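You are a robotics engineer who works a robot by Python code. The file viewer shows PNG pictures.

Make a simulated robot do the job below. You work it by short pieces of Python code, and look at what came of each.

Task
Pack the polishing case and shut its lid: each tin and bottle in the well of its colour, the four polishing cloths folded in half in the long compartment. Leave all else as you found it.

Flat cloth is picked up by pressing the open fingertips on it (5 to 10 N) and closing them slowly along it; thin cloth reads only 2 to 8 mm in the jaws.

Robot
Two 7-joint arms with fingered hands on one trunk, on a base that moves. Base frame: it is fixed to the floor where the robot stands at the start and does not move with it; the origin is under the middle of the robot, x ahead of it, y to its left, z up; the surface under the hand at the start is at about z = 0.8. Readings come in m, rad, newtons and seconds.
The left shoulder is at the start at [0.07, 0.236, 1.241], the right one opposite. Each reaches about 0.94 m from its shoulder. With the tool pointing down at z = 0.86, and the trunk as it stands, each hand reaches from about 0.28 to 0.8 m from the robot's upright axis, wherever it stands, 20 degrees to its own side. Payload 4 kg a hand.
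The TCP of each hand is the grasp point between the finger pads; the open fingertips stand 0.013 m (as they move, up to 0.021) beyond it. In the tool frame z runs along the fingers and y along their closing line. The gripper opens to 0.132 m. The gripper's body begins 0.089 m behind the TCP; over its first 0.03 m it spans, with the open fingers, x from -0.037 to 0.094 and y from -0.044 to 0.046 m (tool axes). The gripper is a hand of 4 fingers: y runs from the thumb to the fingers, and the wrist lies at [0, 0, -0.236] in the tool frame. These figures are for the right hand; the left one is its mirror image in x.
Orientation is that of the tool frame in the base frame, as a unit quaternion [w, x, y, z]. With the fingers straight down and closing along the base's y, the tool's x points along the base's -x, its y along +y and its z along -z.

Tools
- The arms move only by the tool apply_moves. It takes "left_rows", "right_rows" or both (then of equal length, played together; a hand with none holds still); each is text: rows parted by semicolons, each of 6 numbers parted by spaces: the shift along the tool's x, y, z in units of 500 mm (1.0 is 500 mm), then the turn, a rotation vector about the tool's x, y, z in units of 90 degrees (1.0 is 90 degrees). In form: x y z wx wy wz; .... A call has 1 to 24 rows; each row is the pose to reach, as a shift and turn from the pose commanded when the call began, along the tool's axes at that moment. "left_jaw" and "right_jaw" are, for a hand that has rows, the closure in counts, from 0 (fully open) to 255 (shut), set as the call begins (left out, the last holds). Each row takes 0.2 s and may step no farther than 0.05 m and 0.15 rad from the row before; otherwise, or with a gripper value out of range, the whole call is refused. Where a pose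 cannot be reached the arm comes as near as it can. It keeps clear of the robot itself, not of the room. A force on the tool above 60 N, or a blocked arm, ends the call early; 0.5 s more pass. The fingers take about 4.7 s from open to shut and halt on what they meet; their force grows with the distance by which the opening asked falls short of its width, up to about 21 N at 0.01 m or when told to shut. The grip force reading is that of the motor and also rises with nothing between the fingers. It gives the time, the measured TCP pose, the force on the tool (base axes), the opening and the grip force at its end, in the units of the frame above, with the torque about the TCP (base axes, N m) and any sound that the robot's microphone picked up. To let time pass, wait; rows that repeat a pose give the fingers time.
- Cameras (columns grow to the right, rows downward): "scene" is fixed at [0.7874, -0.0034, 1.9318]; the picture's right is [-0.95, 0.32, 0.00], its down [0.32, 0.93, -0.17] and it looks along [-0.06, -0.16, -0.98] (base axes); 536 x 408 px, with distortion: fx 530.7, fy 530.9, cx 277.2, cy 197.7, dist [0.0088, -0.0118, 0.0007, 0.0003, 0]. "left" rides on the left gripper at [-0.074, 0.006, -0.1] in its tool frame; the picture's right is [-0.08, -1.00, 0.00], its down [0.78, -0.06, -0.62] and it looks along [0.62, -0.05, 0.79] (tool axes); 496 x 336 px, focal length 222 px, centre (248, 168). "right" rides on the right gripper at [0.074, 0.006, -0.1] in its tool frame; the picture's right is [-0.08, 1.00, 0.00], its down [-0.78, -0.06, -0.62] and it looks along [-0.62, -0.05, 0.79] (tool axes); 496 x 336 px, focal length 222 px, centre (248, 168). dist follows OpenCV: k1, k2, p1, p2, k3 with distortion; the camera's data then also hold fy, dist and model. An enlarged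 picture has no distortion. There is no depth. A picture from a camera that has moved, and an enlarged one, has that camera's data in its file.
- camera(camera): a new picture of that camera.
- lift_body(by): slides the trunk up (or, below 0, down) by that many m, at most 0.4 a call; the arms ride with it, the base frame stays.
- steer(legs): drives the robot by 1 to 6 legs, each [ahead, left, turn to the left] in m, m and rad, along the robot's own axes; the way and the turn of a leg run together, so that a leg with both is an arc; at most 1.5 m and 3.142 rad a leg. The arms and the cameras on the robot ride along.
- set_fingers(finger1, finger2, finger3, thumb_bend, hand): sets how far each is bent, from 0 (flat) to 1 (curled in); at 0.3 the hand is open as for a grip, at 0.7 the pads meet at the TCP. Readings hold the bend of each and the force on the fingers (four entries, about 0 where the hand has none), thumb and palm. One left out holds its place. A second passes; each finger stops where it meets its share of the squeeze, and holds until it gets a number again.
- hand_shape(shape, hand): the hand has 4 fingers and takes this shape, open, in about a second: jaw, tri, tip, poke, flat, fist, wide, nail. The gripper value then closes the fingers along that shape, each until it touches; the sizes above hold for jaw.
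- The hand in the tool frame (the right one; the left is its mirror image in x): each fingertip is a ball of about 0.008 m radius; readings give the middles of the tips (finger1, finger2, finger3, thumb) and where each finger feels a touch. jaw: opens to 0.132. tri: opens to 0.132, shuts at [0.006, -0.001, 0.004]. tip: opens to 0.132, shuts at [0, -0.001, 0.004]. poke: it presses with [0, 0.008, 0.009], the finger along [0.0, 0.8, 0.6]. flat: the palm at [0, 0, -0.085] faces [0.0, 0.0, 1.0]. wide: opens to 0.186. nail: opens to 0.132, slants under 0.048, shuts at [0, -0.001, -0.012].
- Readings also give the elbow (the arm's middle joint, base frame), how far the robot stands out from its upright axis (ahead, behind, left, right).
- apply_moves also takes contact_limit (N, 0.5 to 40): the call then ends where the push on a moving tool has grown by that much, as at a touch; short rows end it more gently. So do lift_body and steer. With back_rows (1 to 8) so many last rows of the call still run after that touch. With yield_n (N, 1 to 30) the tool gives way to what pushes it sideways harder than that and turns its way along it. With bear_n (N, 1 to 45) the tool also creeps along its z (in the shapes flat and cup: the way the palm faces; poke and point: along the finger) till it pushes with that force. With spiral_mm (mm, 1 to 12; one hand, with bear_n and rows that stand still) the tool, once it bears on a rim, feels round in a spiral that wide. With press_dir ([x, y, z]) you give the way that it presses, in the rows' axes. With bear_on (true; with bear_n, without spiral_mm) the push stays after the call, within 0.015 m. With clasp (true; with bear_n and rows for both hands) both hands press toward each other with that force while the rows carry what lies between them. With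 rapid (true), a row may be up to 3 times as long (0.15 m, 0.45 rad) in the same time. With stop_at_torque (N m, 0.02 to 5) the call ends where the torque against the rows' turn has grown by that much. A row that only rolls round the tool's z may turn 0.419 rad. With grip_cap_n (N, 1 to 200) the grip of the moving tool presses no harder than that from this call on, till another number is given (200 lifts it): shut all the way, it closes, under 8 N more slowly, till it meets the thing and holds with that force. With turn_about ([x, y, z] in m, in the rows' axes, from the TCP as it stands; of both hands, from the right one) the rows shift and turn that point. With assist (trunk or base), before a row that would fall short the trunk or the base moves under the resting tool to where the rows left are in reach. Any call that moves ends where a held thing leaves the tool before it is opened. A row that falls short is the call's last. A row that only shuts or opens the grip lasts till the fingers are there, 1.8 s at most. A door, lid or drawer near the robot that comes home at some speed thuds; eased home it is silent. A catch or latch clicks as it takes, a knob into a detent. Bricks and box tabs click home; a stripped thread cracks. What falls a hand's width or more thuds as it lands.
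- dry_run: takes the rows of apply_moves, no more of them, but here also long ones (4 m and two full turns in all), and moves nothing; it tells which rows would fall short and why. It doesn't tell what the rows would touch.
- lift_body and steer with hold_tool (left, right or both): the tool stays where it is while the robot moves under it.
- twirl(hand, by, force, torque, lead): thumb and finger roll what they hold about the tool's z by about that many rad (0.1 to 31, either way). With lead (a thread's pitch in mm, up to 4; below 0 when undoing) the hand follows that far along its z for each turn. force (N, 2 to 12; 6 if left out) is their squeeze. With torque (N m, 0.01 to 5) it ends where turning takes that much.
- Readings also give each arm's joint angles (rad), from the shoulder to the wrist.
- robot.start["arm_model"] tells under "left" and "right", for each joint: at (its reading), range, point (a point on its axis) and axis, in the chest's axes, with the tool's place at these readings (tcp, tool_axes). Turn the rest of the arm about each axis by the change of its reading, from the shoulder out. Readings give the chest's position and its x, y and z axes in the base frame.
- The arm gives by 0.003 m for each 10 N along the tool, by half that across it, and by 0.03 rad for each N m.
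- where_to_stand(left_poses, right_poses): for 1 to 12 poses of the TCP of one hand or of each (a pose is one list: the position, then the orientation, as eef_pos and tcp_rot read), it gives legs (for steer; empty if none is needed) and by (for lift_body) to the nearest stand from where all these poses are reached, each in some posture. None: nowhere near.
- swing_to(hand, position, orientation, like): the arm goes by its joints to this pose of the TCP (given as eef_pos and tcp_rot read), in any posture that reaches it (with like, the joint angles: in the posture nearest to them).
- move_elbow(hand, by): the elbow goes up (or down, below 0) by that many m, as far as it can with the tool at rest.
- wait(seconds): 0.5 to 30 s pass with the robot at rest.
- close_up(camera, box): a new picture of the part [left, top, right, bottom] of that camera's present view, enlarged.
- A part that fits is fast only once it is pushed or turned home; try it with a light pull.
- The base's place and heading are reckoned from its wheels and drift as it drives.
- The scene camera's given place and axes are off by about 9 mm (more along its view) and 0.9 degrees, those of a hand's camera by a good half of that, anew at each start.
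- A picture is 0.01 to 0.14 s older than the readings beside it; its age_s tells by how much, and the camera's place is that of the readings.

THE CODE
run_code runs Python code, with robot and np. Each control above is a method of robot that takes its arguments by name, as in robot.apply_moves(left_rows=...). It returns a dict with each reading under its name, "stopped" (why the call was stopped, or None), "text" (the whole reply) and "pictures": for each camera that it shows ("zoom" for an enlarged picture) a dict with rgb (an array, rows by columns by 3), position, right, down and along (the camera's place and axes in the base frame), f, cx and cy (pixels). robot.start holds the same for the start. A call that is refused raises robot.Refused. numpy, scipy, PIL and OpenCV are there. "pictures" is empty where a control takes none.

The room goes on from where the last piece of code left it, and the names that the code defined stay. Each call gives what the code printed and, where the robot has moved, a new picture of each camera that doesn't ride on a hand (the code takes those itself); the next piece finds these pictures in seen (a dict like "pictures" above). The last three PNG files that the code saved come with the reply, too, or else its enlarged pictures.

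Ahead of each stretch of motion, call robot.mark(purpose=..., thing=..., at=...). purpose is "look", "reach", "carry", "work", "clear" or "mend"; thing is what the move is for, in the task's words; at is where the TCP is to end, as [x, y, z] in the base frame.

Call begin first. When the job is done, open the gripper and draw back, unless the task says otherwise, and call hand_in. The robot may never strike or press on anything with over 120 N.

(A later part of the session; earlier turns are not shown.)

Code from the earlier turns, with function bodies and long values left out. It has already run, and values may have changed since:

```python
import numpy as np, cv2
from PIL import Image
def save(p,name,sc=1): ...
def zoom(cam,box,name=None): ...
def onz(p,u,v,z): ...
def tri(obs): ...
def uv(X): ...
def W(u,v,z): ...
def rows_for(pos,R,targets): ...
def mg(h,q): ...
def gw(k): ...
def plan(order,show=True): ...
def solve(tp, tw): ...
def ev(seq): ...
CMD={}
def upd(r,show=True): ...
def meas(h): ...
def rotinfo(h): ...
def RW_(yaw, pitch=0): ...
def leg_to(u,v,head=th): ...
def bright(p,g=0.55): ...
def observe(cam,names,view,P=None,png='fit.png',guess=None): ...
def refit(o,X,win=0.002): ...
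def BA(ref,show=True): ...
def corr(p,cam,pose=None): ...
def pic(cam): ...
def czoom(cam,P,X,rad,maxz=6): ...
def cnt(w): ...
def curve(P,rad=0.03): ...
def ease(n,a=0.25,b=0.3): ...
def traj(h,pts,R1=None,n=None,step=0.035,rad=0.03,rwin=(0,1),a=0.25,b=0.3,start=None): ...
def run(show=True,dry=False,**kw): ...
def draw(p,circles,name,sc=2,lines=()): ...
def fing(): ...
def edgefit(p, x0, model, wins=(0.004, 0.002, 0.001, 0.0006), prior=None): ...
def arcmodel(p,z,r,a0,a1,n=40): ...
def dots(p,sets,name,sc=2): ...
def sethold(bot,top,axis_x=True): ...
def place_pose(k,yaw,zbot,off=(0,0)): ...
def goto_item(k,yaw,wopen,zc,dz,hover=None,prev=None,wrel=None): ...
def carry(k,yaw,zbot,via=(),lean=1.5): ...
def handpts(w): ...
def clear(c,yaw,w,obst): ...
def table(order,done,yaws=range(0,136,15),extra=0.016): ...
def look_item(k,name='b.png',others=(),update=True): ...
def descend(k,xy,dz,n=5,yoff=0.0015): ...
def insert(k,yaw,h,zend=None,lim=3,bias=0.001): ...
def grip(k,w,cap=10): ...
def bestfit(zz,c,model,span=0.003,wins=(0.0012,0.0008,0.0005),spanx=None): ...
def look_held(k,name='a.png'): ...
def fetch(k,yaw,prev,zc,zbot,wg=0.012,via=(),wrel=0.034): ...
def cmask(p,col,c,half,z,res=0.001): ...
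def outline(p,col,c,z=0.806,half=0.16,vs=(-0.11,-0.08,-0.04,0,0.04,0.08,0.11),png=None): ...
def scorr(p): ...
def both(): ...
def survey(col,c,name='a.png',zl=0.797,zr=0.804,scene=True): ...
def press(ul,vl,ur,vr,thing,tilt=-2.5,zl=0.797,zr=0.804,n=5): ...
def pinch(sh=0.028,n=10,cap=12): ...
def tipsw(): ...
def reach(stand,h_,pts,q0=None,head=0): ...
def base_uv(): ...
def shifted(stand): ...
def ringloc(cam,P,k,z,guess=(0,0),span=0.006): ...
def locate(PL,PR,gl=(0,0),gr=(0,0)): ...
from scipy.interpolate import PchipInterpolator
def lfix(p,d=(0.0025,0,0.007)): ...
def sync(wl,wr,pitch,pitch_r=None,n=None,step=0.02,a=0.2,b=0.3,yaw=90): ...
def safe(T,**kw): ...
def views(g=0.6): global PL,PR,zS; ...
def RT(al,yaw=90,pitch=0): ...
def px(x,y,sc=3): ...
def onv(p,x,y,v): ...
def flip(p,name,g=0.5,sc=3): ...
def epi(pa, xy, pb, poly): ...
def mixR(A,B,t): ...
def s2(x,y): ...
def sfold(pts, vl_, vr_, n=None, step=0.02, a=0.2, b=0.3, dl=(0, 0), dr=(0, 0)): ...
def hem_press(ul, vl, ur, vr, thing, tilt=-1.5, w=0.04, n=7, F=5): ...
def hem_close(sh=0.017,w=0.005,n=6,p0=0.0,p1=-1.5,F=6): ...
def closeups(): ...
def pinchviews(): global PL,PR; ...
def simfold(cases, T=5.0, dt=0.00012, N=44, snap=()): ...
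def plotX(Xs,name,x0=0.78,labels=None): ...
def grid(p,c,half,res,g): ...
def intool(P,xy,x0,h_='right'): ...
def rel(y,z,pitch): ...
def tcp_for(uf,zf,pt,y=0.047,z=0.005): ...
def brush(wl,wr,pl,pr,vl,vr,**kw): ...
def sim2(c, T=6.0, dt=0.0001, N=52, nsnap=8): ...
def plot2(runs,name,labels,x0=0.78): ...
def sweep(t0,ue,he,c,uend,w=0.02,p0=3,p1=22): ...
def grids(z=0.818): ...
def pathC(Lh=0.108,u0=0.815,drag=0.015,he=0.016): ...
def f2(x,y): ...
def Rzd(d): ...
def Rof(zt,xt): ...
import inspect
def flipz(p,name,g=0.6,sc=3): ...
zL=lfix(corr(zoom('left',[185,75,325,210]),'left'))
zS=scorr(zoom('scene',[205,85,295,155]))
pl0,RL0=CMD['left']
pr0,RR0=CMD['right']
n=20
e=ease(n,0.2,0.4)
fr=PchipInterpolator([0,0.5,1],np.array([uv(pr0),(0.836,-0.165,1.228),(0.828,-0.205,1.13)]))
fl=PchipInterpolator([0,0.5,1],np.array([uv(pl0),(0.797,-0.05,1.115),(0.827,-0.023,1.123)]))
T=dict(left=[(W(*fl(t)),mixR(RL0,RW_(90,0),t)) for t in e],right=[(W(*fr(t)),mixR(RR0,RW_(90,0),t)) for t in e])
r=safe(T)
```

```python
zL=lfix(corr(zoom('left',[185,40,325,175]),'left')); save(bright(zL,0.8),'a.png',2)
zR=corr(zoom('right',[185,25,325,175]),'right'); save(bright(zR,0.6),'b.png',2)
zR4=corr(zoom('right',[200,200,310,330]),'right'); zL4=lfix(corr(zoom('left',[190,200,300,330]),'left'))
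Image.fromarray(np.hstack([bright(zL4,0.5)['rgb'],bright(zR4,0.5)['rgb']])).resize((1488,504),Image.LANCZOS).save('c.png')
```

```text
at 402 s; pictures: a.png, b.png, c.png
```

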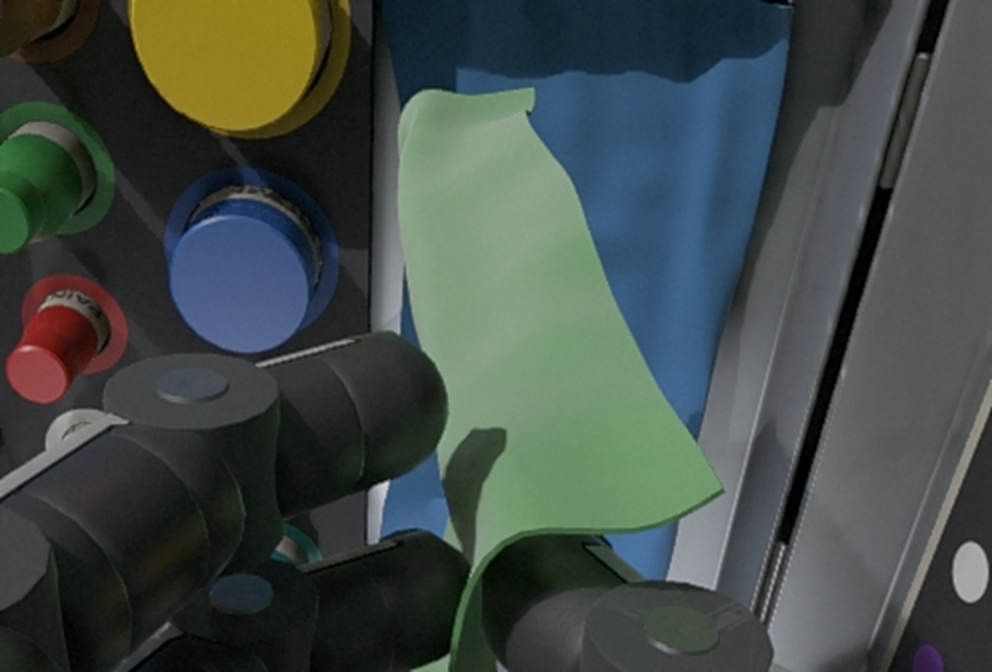

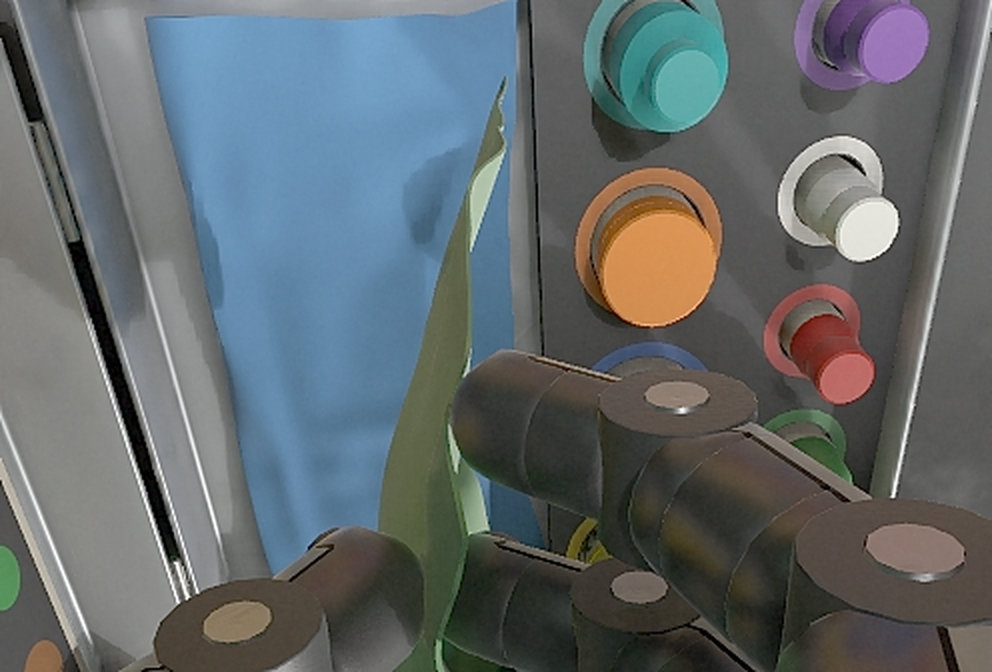

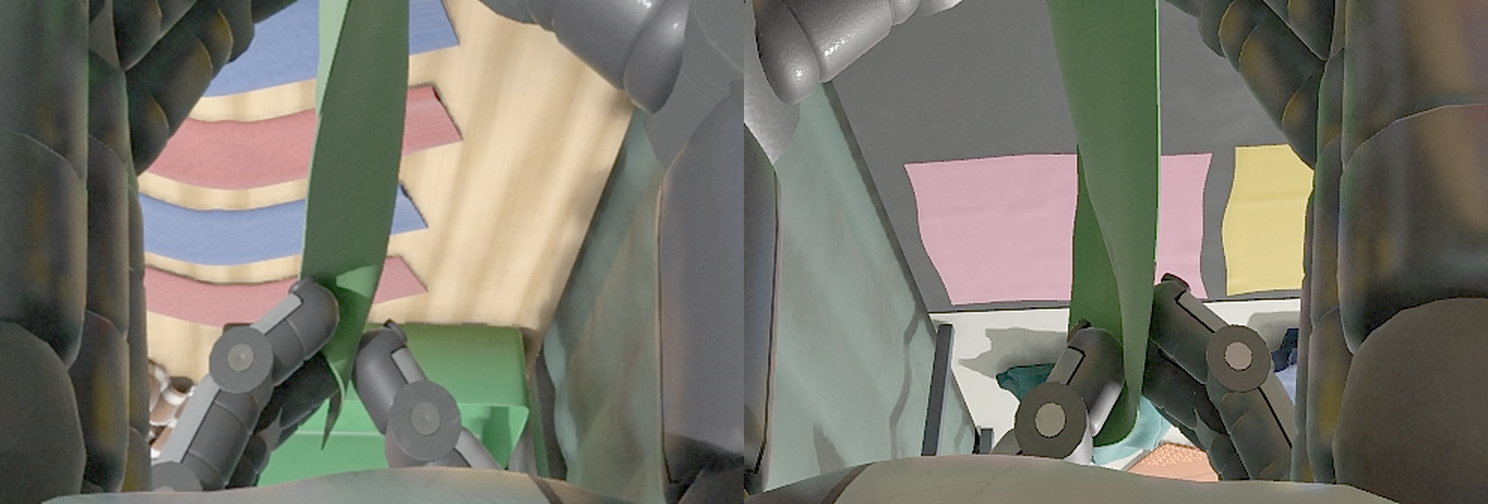

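```python
for q in [(535,90),(470,92),(420,90),(400,120),(398,200),(410,280),(440,450)]:
    print('L',q,[uv(onz(zL,*s2(*q),z_)).round(3) for z_ in(0.885,0.895,0.905)])
print('Ltop',uv(onz(zL,*s2(722,490),1.135)),uv(onz(zL,*s2(500,545),1.138)))
for q in [(503,75),(490,130),(460,220),(420,340),(385,460),(380,520),(490,530)]:
    print('R',q,uv(onz(zR,*s2(*q),0.895)).round(3))
for q in [(628,602),(690,595),(710,565),(703,530)]:
    print('S',q,[uv(onz(zS,*s2(*q),z_)).round(3) for z_ in(0.885,0.895,0.905)])
print(tri([(zL,*s2(418,92)),(zS,*s2(695,592))]))
print(uv(tri([(zL,*s2(722,490)),(zS,*s2(530,523))])[0]))
print(uv(tri([(zL,*s2(418,92)),(zS,*s2(695,592))])[0]))
zS3=scorr(zoom('scene',[185,170,275,235])); save(bright(zS3,0.8),'a.png',2)
```

```text
L (535, 90) [array([ 0.848, -0.015,  0.885]), array([ 0.847, -0.013,  0.895]), array([ 0.846, -0.011,  0.905])]
L (470, 92) [array([ 0.829, -0.017,  0.885]), array([ 0.829, -0.015,  0.895]), array([ 0.829, -0.013,  0.905])]
L (420, 90) [array([ 0.815, -0.018,  0.885]), array([ 0.815, -0.016,  0.895]), array([ 0.815, -0.013,  0.905])]
L (400, 120) [array([ 0.809, -0.026,  0.885]), array([ 0.809, -0.024,  0.895]), array([ 0.81 , -0.021,  0.905])]
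L (398, 200) [array([ 0.809, -0.049,  0.885]), array([ 0.81 , -0.046,  0.895]), array([ 0.81 , -0.043,  0.905])]
L (410, 280) [array([ 0.814, -0.073,  0.885]), array([ 0.814, -0.07 ,  0.895]), array([ 0.815, -0.066,  0.905])]
L (440, 450) [array([ 0.828, -0.133,  0.885]), array([ 0.827, -0.128,  0.895]), array([ 0.827, -0.123,  0.905])]
Ltop [ 0.852  -0.0008  1.135 ] [ 0.8297 -0.0073  1.138 ]
R (503, 75) [ 0.808 -0.231  0.895]
R (490, 130) [ 0.813 -0.216  0.895]
R (460, 220) [ 0.825 -0.191  0.895]
R (420, 340) [ 0.842 -0.152  0.895]
R (385, 460) [ 0.86  -0.107  0.895]
R (380, 520) [ 0.865 -0.081  0.895]
R (490, 530) [ 0.822 -0.073  0.895]
S (628, 602) [array([ 0.845, -0.018,  0.885]), array([ 0.844, -0.017,  0.895]), array([ 0.843, -0.015,  0.905])]
S (690, 595) [array([ 0.821, -0.018,  0.885]), array([ 0.82 , -0.016,  0.895]), array([ 0.82 , -0.015,  0.905])]
S (710, 565) [array([ 0.812, -0.029,  0.885]), array([ 0.812, -0.027,  0.895]), array([ 0.811, -0.025,  0.905])]
S (703, 530) [array([ 0.813, -0.043,  0.885]), array([ 0.813, -0.041,  0.895]), array([ 0.813, -0.039,  0.905])]
(array([ 0.796 , -0.1784,  0.9353]), [0.0015, 0.0015])
[ 0.8521 -0.0017  1.1339]
[ 0.8157 -0.0091  0.9353]
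at 402 s; pictures: a.png
```

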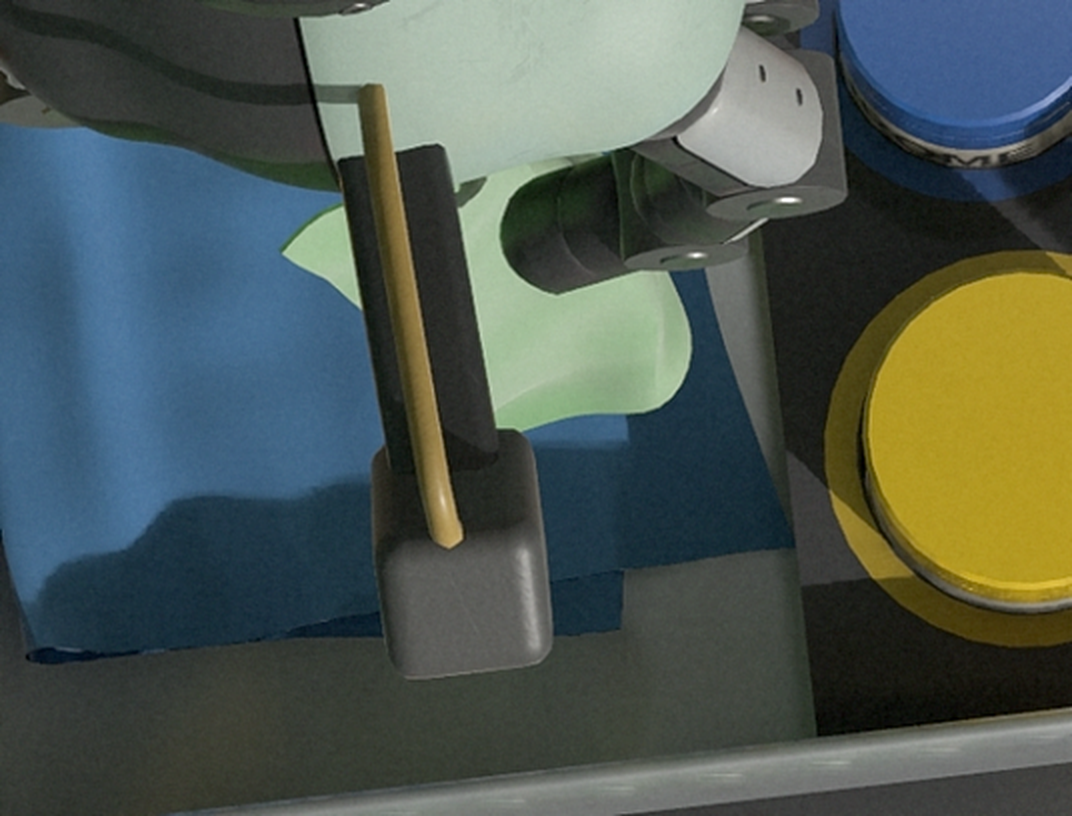

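```python
def sf2(pts,half=0.094,**k):
    wl=[(u-0.001,v+half,z-0.007) for u,v,z,p in pts]; wr=[(u,v-half,z) for u,v,z,p in pts]
    return sync(wl,wr,[p for u,v,z,p in pts],**k)
T=sf2([(0.828,-0.098,1.09,0),(0.832,-0.094,1.062,0),(0.842,-0.105,1.048,1),(0.856,-0.117,1.035,3)],step=0.012,a=0.2,b=0.2)
robot.mark(purpose='work',thing='green polishing cloth',at=list(T['right'][-1][0]))
print(len(T['left'])); r=safe(T)
PL=pic('left'); PR=pic('right')
zL=lfix(corr(zoom('left',[175,40,315,175]),'left')); save(bright(zL,0.7),'a.png',2)
zR=corr(zoom('right',[185,25,325,175]),'right'); save(bright(zR,0.6),'b.png',2)
zS3=scorr(zoom('scene',[175,170,275,240])); save(bright(zS3,0.7),'c.png',2)
```

```text
13
   left [ 0.8544 -0.0231  1.0278] F [-0.4, -2.5, -0.4] w 0.017 g 0.0 ff [0.0, 0.1, 0.0, 0.1, 0.0, 0.1]
   right [ 0.8546 -0.209   1.0352] F [-0.4, 3.5, 0.6] w 0.017 g 0.0 ff [0.0, 0.1, 0.2, 0.0, 0.0, 0.0]
None 404.8
at 405 s; pictures: scene, a.png, b.png, c.png
```

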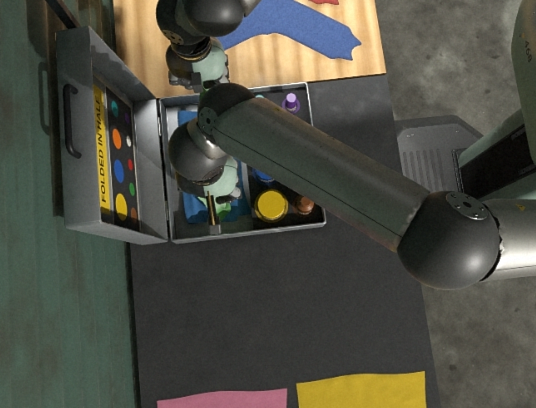

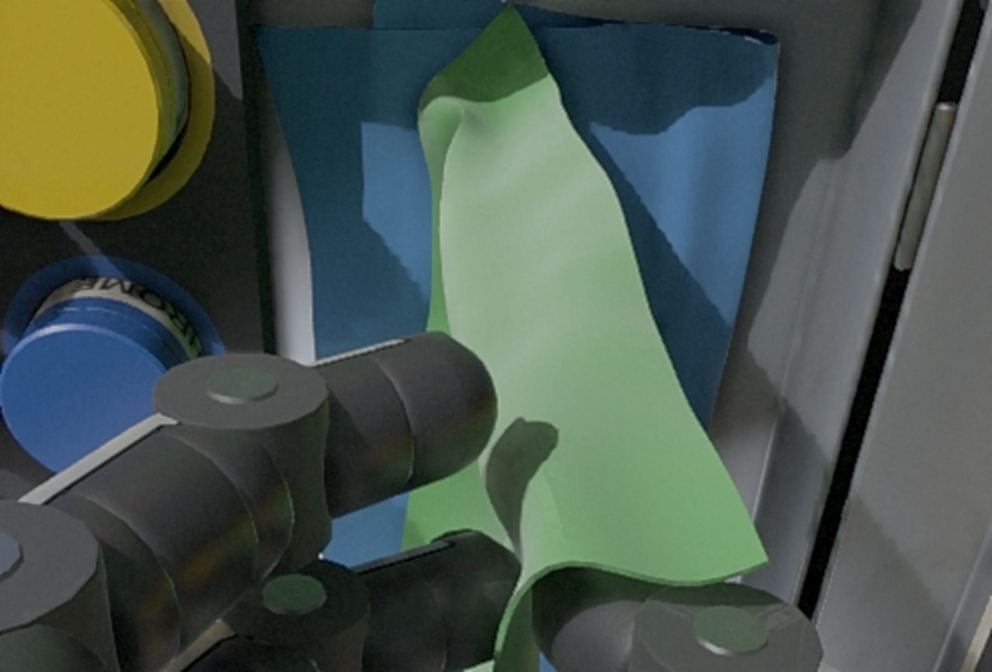

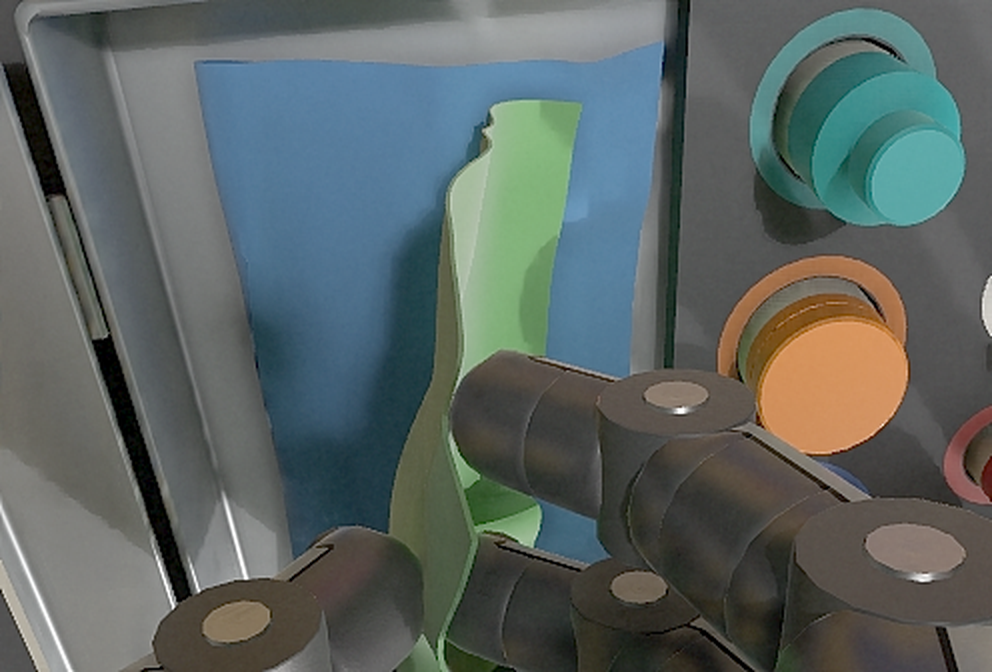

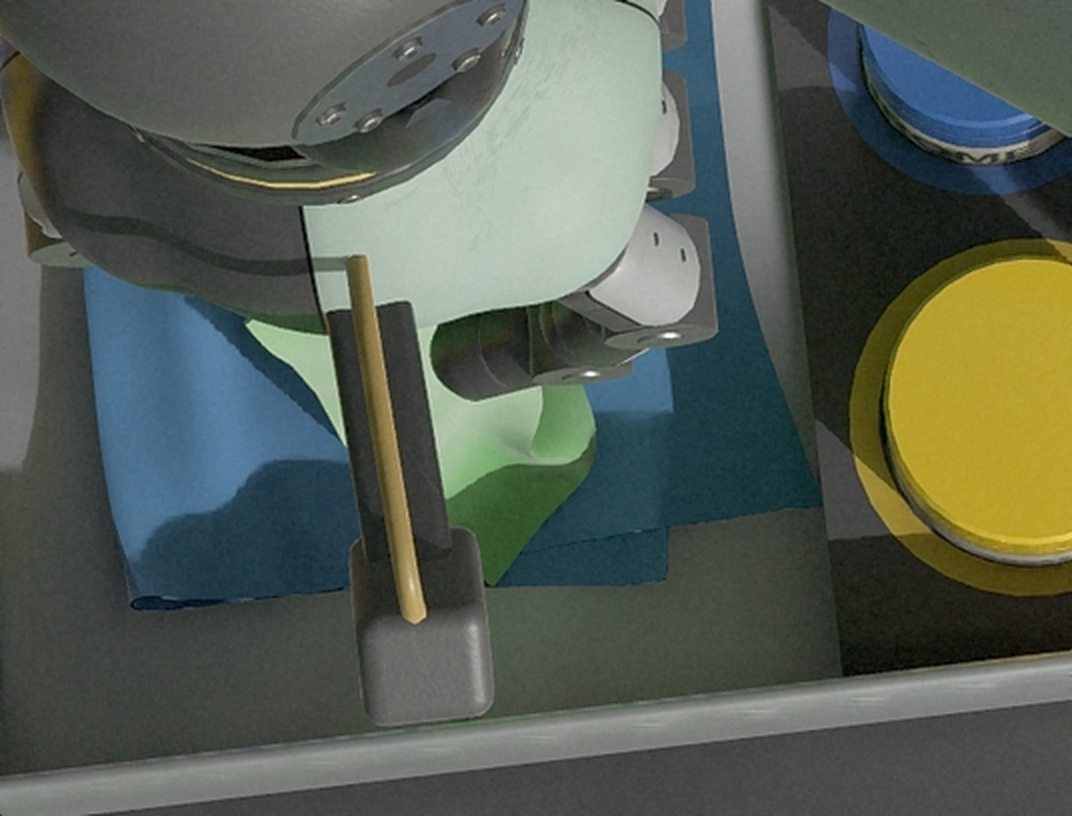

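```python
for q in [(512,3),(470,42),(425,85),(418,120),(432,190),(430,300),(410,500),(403,550)]:
    print('L',q,uv(onz(zL,*s2(*q),0.815)).round(3))
for q in [(582,103),(565,200),(548,320),(540,510),(538,560),(492,105)]:
    print('R',q,uv(onz(zR,*s2(*q),0.815)).round(3))
for q in [(495,585),(545,520),(590,465),(595,430),(580,385)]:
    print('S',q,uv(onz(zS3,*s2(*q),0.815)).round(3))
print('blue',uv(onz(zL,*s2(255,28),0.815)),uv(onz(zL,*s2(775,35),0.815)),uv(onz(zR,*s2(197,62),0.815)),uv(onz(zR,*s2(663,43),0.815)))
z5=lfix(corr(zoom('left',[205,35,290,100]),'left')); save(bright(z5,0.7),'a.png',2)
```

```text
L (512, 3) [0.864 0.007 0.815]
L (470, 42) [ 0.854 -0.003  0.815]
L (425, 85) [ 0.843 -0.014  0.815]
L (418, 120) [ 0.841 -0.022  0.815]
L (432, 190) [ 0.845 -0.04   0.815]
L (430, 300) [ 0.845 -0.072  0.815]
L (410, 500) [ 0.84  -0.142  0.815]
L (403, 550) [ 0.838 -0.162  0.815]
R (582, 103) [ 0.824 -0.229  0.815]
R (565, 200) [ 0.829 -0.202  0.815]
R (548, 320) [ 0.836 -0.166  0.815]
R (540, 510) [ 0.841 -0.094  0.815]
R (538, 560) [ 0.842 -0.071  0.815]
R (492, 105) [ 0.85  -0.23   0.815]
S (495, 585) [0.867 0.005 0.815]
S (545, 520) [ 0.856 -0.007  0.815]
S (590, 465) [ 0.846 -0.017  0.815]
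S (595, 430) [ 0.844 -0.024  0.815]
S (580, 385) [ 0.846 -0.033  0.815]
blue [ 0.7988 -0.0027  0.815 ] [0.934  0.0039 0.815 ] [ 0.9343 -0.247   0.815 ] [ 0.8015 -0.2421  0.815 ]
at 405 s; pictures: a.png
```

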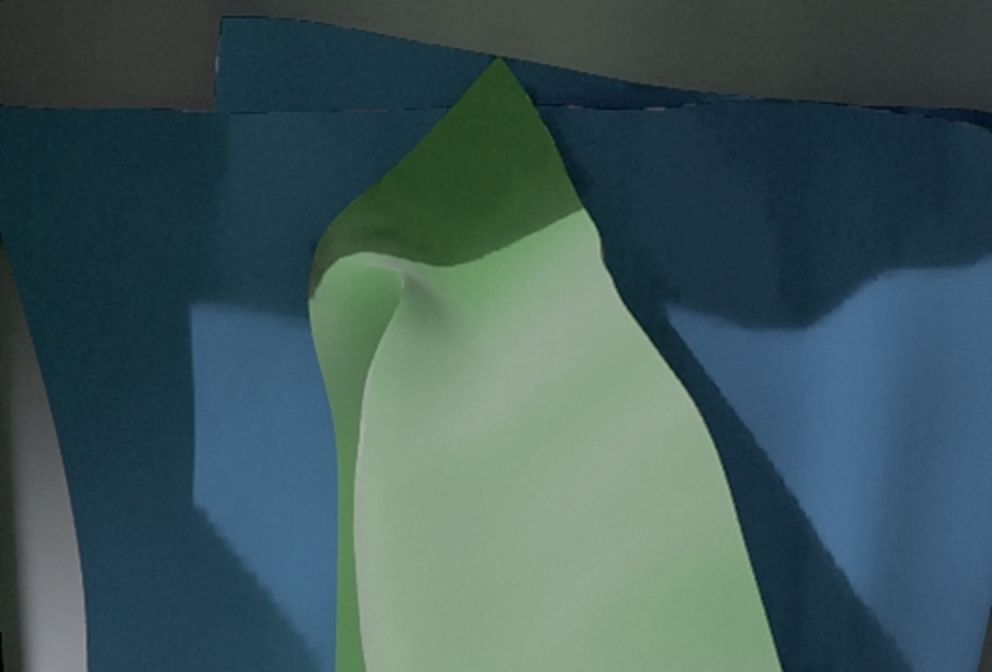

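```python
def sf3(pts,half=0.0925,**k):
    wl=[(u-0.001,v+half,z-0.007+dz) for u,v,z,p,dz in pts]; wr=[(u,v-half,z) for u,v,z,p,dz in pts]
    return sync(wl,wr,[q[3] for q in pts],**k)
T=sf3([(0.835,-0.104,1.058,0,0),(0.818,-0.088,1.064,0,-0.002),(0.813,-0.085,1.056,0,-0.008),(0.813,-0.105,1.052,0,-0.008),(0.815,-0.126,1.049,0,-0.007),(0.832,-0.128,1.034,2,-0.005)],step=0.009,a=0.15,b=0.15)
robot.mark(purpose='mend',thing='green polishing cloth',at=list(T['right'][-1][0]))
print(len(T['left'])); r=safe(T)
PL=pic('left'); PR=pic('right')
zL=lfix(corr(zoom('left',[175,30,315,165]),'left')); save(bright(zL,0.7),'a.png',2)
zR=corr(zoom('right',[185,25,325,175]),'right'); save(bright(zR,0.6),'b.png',2)
```

```text
19
   left [ 0.8301 -0.0351  1.0219] F [-0.3, -1.7, -0.1] w 0.017 g 0.1 ff [0.0, 0.1, 0.1, 0.0, 0.0, 0.1]
   right [ 0.8312 -0.2203  1.0343] F [-0.9, 2.5, 0.7] w 0.017 g 0.0 ff [0.0, 0.1, 0.0, 0.0, 0.2, 0.0]
None 409.6
at 410 s; pictures: scene, a.png, b.png
```

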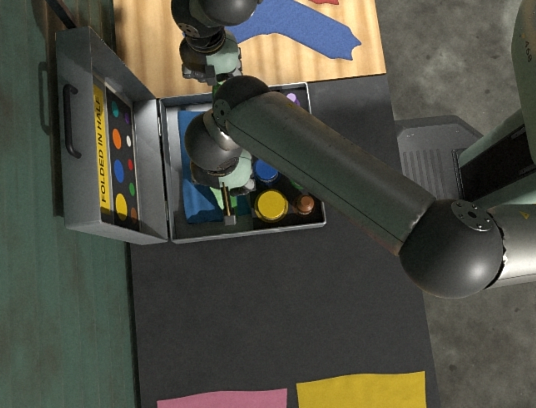

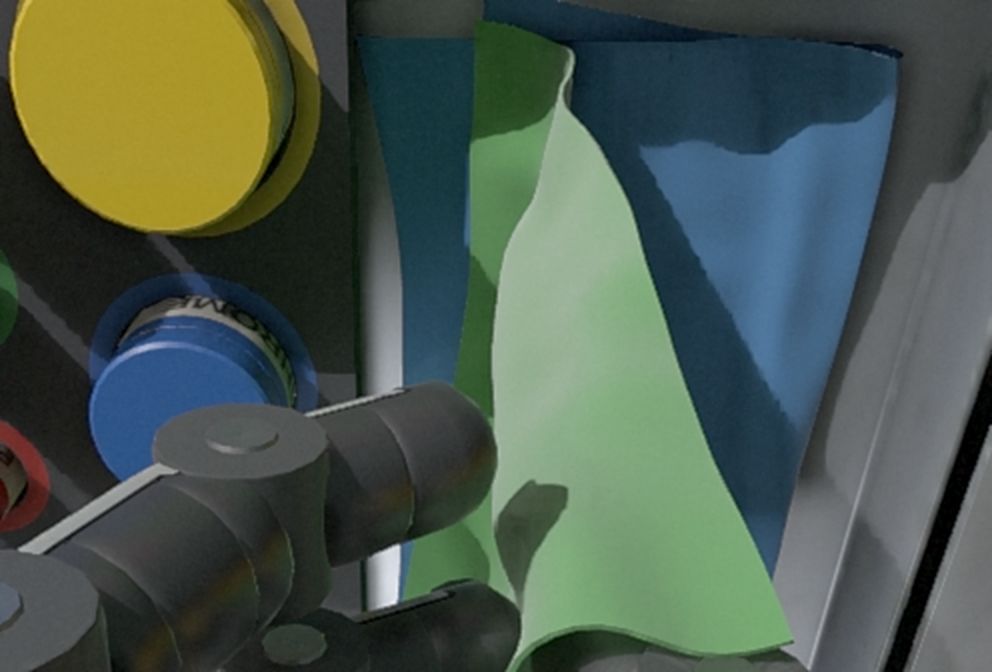

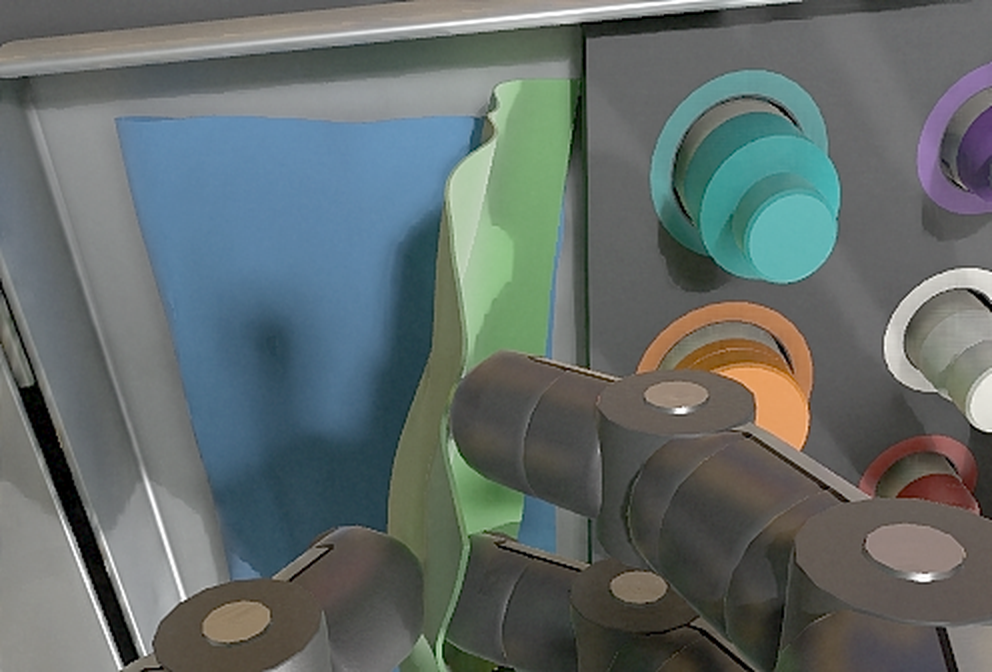

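```python
for q in [(476,22),(472,140),(468,270),(455,385),(415,545),(405,595),(568,50)]:
    print('L',q,uv(onz(zL,*s2(*q),0.815)).round(3))
for q in [(580,80),(568,170),(548,320),(523,510),(518,540),(497,84)]:
    print('R',q,uv(onz(zR,*s2(*q),0.815)).round(3))
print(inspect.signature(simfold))
```

```text
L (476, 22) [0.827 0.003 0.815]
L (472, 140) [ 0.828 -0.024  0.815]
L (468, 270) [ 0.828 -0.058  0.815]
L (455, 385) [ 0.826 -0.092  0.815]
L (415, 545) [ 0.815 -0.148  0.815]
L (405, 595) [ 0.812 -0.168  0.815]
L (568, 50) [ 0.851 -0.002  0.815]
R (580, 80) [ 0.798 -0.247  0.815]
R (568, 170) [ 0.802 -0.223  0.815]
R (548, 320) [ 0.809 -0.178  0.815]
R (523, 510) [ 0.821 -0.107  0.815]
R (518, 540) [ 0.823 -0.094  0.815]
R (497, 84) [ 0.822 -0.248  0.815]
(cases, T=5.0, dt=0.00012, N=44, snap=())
at 410 s; pictures: none, as the robot has not moved
```

```python
T1=sf3([(0.861,-0.122,1.034,4,-0.008),(0.896,-0.119,0.994,11,-0.004),(0.952,-0.118,0.936,20,-0.002)],step=0.018,a=0.15,b=0.25)
sv=dict(CMD); CMD['left']=T1['left'][-1]; CMD['right']=T1['right'][-1]
T2=sf3([(0.927,-0.118,0.916,14,0),(0.894,-0.119,0.886,7,0),(0.870,-0.120,0.860,1,0),(0.858,-0.120,0.845,0,0)],step=0.018,a=0.25,b=0.3)
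CMD.update(sv); print(len(T1['left']),len(T2['left']))
robot.mark(purpose='work',thing='green polishing cloth',at=list(T2['right'][-1][0]))
run(dry=True,**T1)
```

```text
12 11
every row is in reach
left fingertips at the last pose, as now bent (base frame): [[0.919, -0.198, 0.918], [0.919, -0.221, 0.923], [0.91, -0.243, 0.917], [0.934, -0.224, 0.927]]
right fingertips at the last pose, as now bent (base frame): [[0.872, -0.424, 0.927], [0.88, -0.402, 0.932], [0.883, -0.379, 0.928], [0.896, -0.405, 0.937]]
at 410 s; pictures: scene
```

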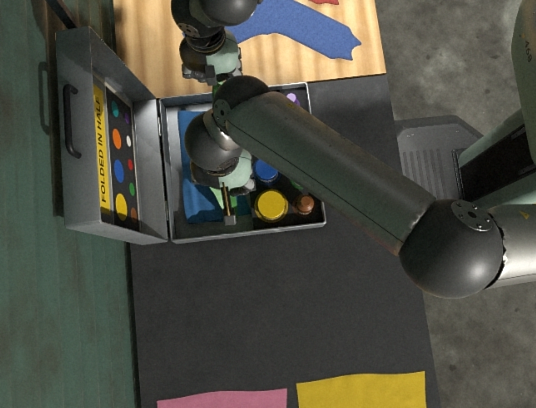

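```python
r=safe(T1)
PL=pic('left'); PR=pic('right'); save(bright(PL,0.6),'a.png',2); save(bright(PR,0.6),'b.png',2)
```

```text
left [ 0.9503 -0.0247  0.9269] F [0.2, -1.0, -0.6] w 0.017 g 0.1 ff [0.0, 0.0, 0.0, 0.1, 0.1, 0.0]
   right [ 0.9508 -0.2096  0.9361] F [-0.9, 2.2, 0.8] w 0.017 g 0.0 ff [0.0, 0.0, 0.0, 0.1, 0.0, 0.0]
None 413.6
at 414 s; pictures: scene, a.png, b.png
```

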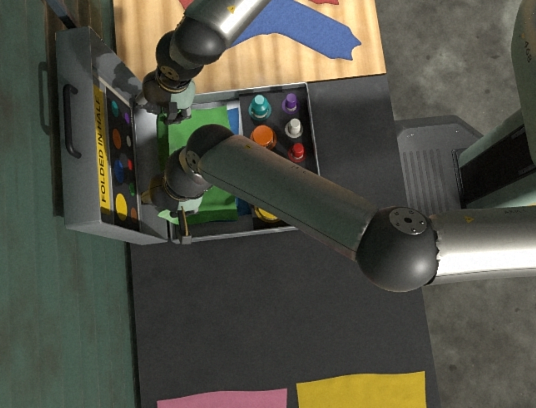

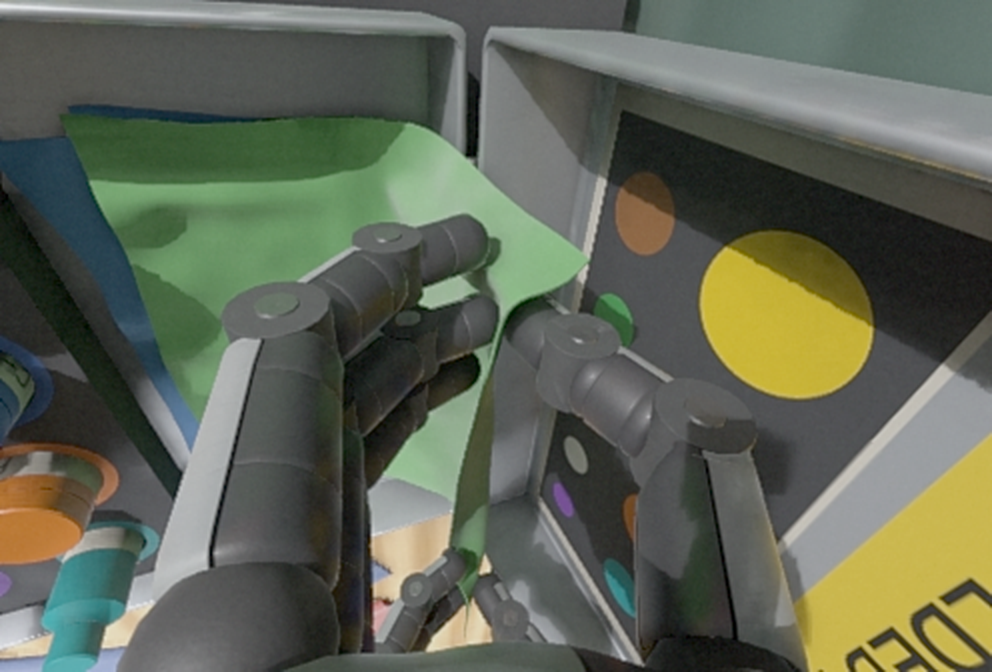

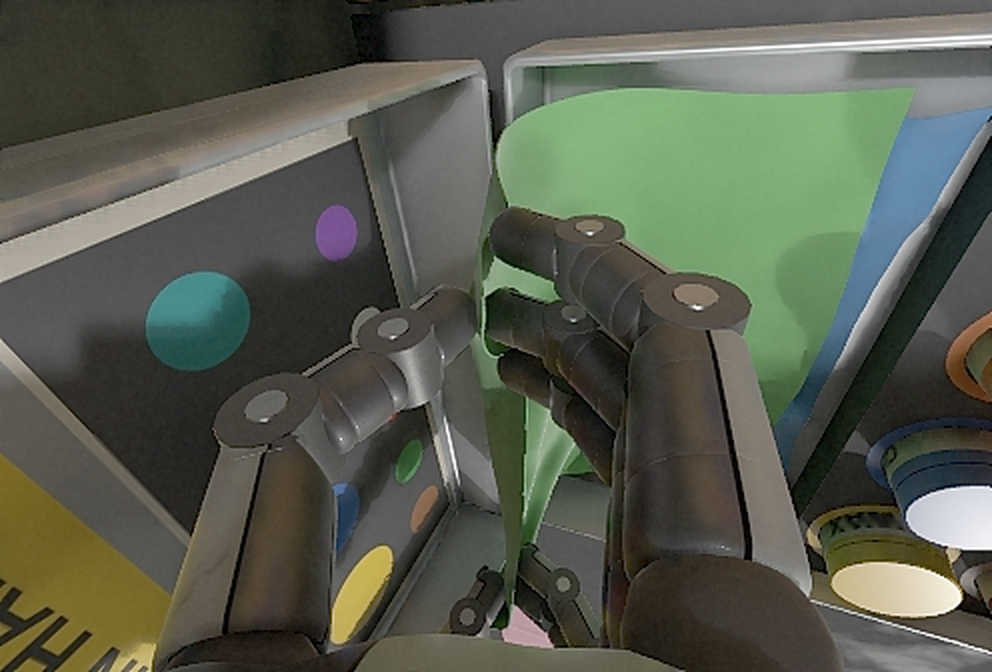

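```python
PLf=lfix(PL)
for q in [(62,116),(90,180),(130,260),(165,380),(195,425),(250,120),(400,122)]:
    print('L',q,uv(onz(PLf,*s2(*q),0.815)).round(3))
for q in [(913,90),(880,190),(840,310),(805,390),(780,420),(700,92),(620,88)]:
    print('R',q,uv(onz(PR,*s2(*q),0.815)).round(3))
```

```text
L (62, 116) [0.828 0.006 0.815]
L (90, 180) [ 0.827 -0.016  0.815]
L (130, 260) [ 0.828 -0.051  0.815]
L (165, 380) [ 0.818 -0.12   0.815]
L (195, 425) [ 0.82  -0.156  0.815]
L (250, 120) [0.888 0.004 0.815]
L (400, 122) [0.947 0.003 0.815]
R (913, 90) [ 0.828 -0.247  0.815]
R (880, 190) [ 0.824 -0.212  0.815]
R (840, 310) [ 0.819 -0.155  0.815]
R (805, 390) [ 0.817 -0.103  0.815]
R (780, 420) [ 0.822 -0.077  0.815]
R (700, 92) [ 0.897 -0.248  0.815]
R (620, 88) [ 0.929 -0.25   0.815]
at 414 s; pictures: none, as the robot has not moved
```

```python
T2=sf3([(0.928,-0.119,0.916,14,0),(0.895,-0.120,0.886,7,0),(0.871,-0.121,0.860,1,0),(0.859,-0.121,0.845,0,0)],step=0.018,a=0.25,b=0.3)
robot.mark(purpose='work',thing='green polishing cloth',at=list(T2['right'][-1][0]))
r=safe(T2)
PL=pic('left'); PR=pic('right'); save(bright(PL,0.6),'a.png',2); save(bright(PR,0.6),'b.png',2)
```

```text
left [ 0.8574 -0.029   0.8381] F [0.1, -1.0, -0.3] w 0.017 g 0.1 ff [0.1, 0.0, 0.0, 0.0, 0.0, 0.0]
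   right [ 0.8585 -0.2132  0.8448] F [-0.9, 2.0, 0.6] w 0.0169 g 0.1 ff [0.0, 0.0, 0.0, 0.0, 0.1, 0.1]
None 416.0
at 416 s; pictures: scene, a.png, b.png
```

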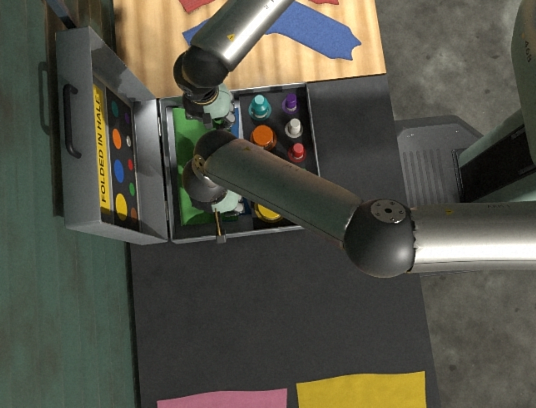

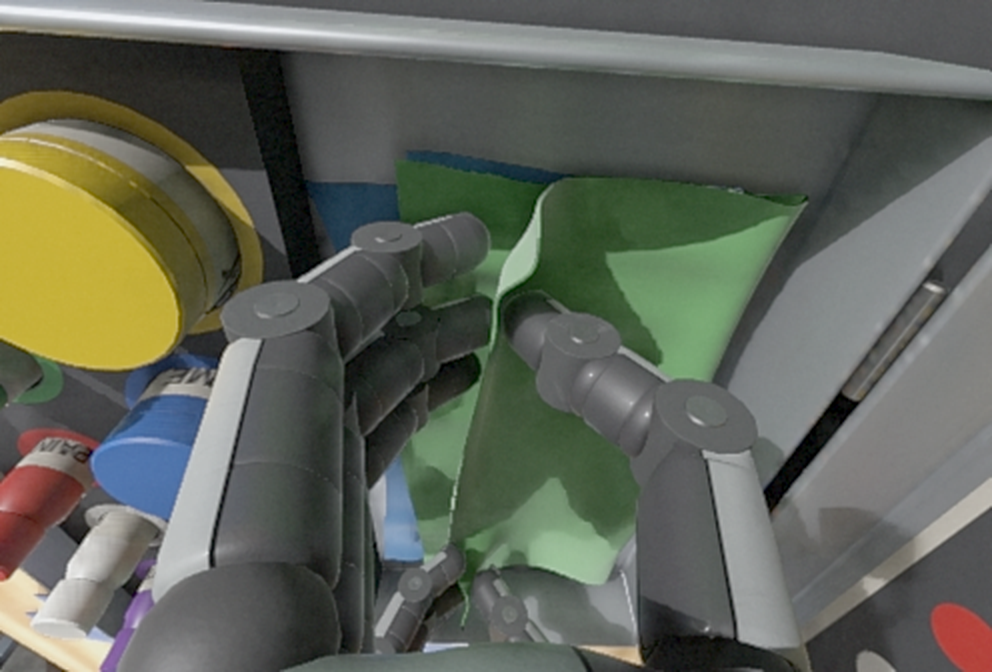

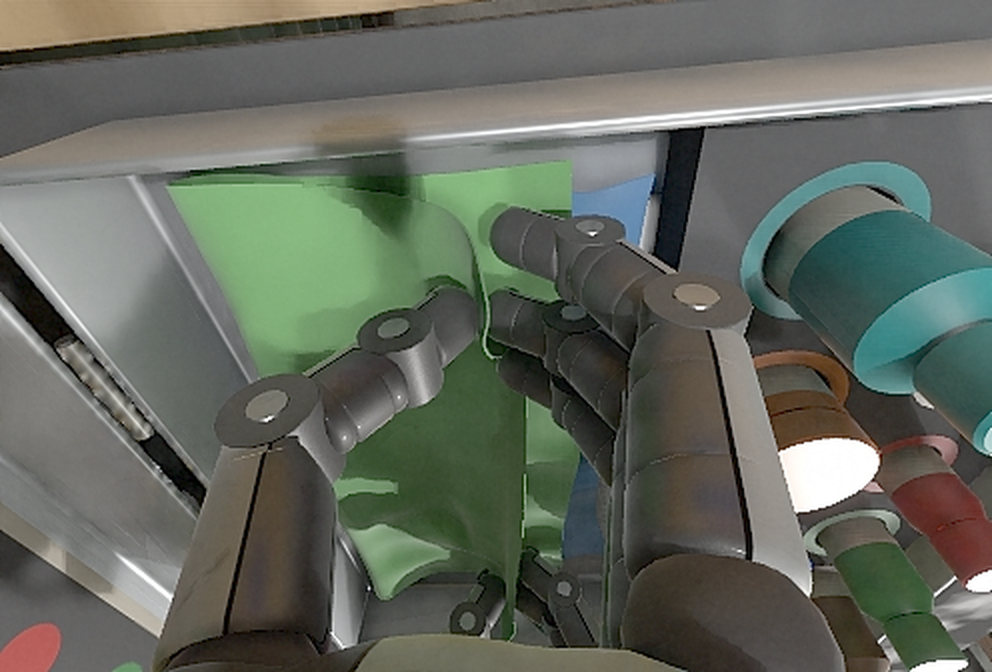

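```python
PLf=lfix(PL)
for q in [(807,198),(760,270),(715,375),(630,545),(603,582),(398,160)]:
    print('L',q,uv(onz(PLf,*s2(*q),0.817)).round(3))
for q in [(168,185),(205,265),(255,372),(345,530),(383,598),(570,162)]:
    print('R',q,uv(onz(PR,*s2(*q),0.817)).round(3))
closeups()
```

```text
L (807, 198) [0.951 0.005 0.817]
L (760, 270) [ 0.947 -0.02   0.817]
L (715, 375) [ 0.95  -0.068  0.817]
L (630, 545) [ 0.951 -0.206  0.817]
L (603, 582) [ 0.946 -0.255  0.817]
L (398, 160) [0.827 0.008 0.817]
R (168, 185) [ 0.949 -0.251  0.817]
R (205, 265) [ 0.95  -0.223  0.817]
R (255, 372) [ 0.953 -0.175  0.817]
R (345, 530) [ 0.952 -0.052  0.817]
R (383, 598) [0.951 0.038 0.817]
R (570, 162) [ 0.828 -0.248  0.817]
at 416 s; pictures: b.png, c.png
```

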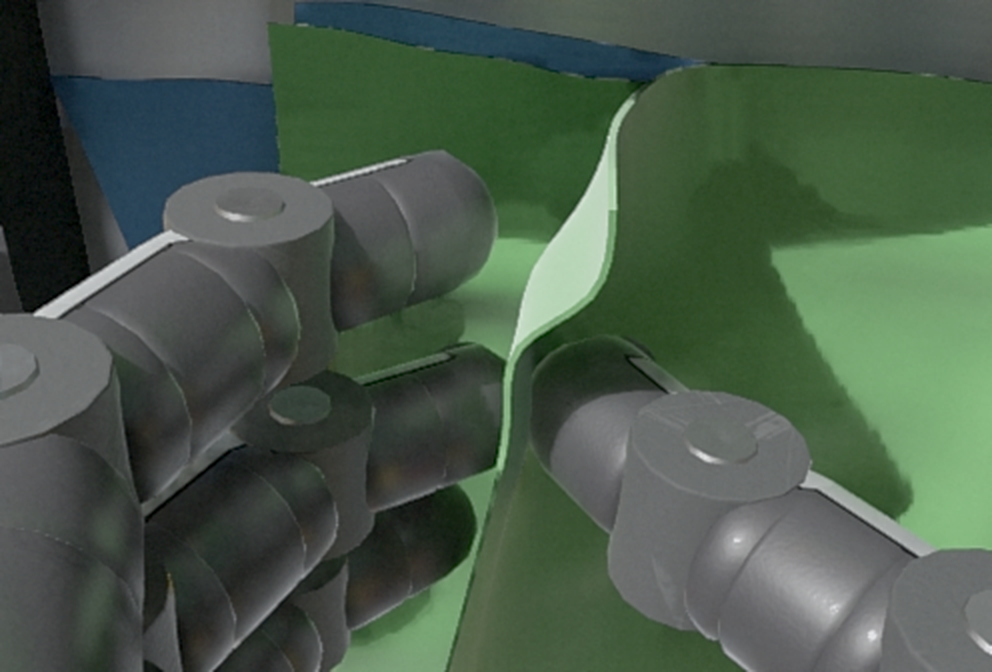

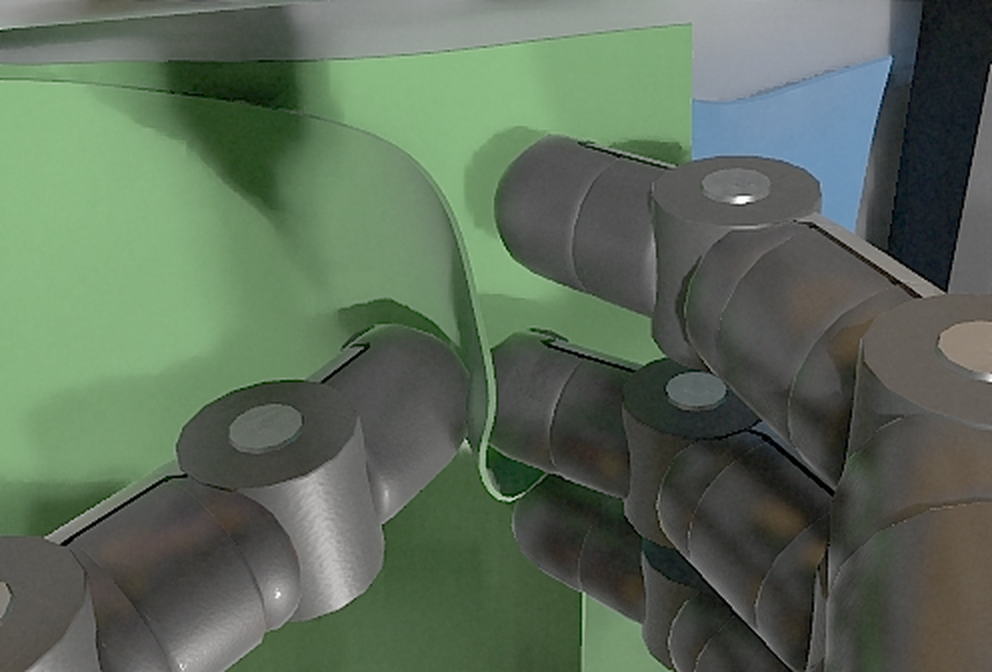

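```python
robot.mark(purpose='clear',thing='green polishing cloth',at=list(W(0.85,-0.214,0.95)))
Ta=sf3([(0.852,-0.121,0.844,7,0)],n=4,a=0.1,b=0.3)
sv=dict(CMD); CMD['left']=Ta['left'][-1]; CMD['right']=Ta['right'][-1]
Tb=sf3([(0.846,-0.121,0.87,7,0),(0.85,-0.121,0.95,3,0)],n=7,a=0.35,b=0.3)
CMD.update(sv)
T={h:Ta[h]+Tb[h] for h in Ta}
r=safe(T,left_jaw=cnt(0.03),right_jaw=cnt(0.03))
PL=pic('left'); PR=pic('right'); save(bright(PL,0.6),'b.png',2); save(bright(PR,0.6),'c.png',2); grids()
```

```text
left [ 0.8491 -0.0277  0.9432] F [0.4, 0.7, -0.4] w 0.0291 g 0.0 ff [0.1, 0.0, 0.0, 0.0, 0.0, 0.0]
   right [ 0.8489 -0.2135  0.9502] F [-1.5, 0.7, 0.3] w 0.0288 g 0.0 ff [0.0, 0.0, 0.1, 0.0, 0.1, 0.0]
None 418.6
at 419 s; pictures: scene, b.png, c.png, a.png
```

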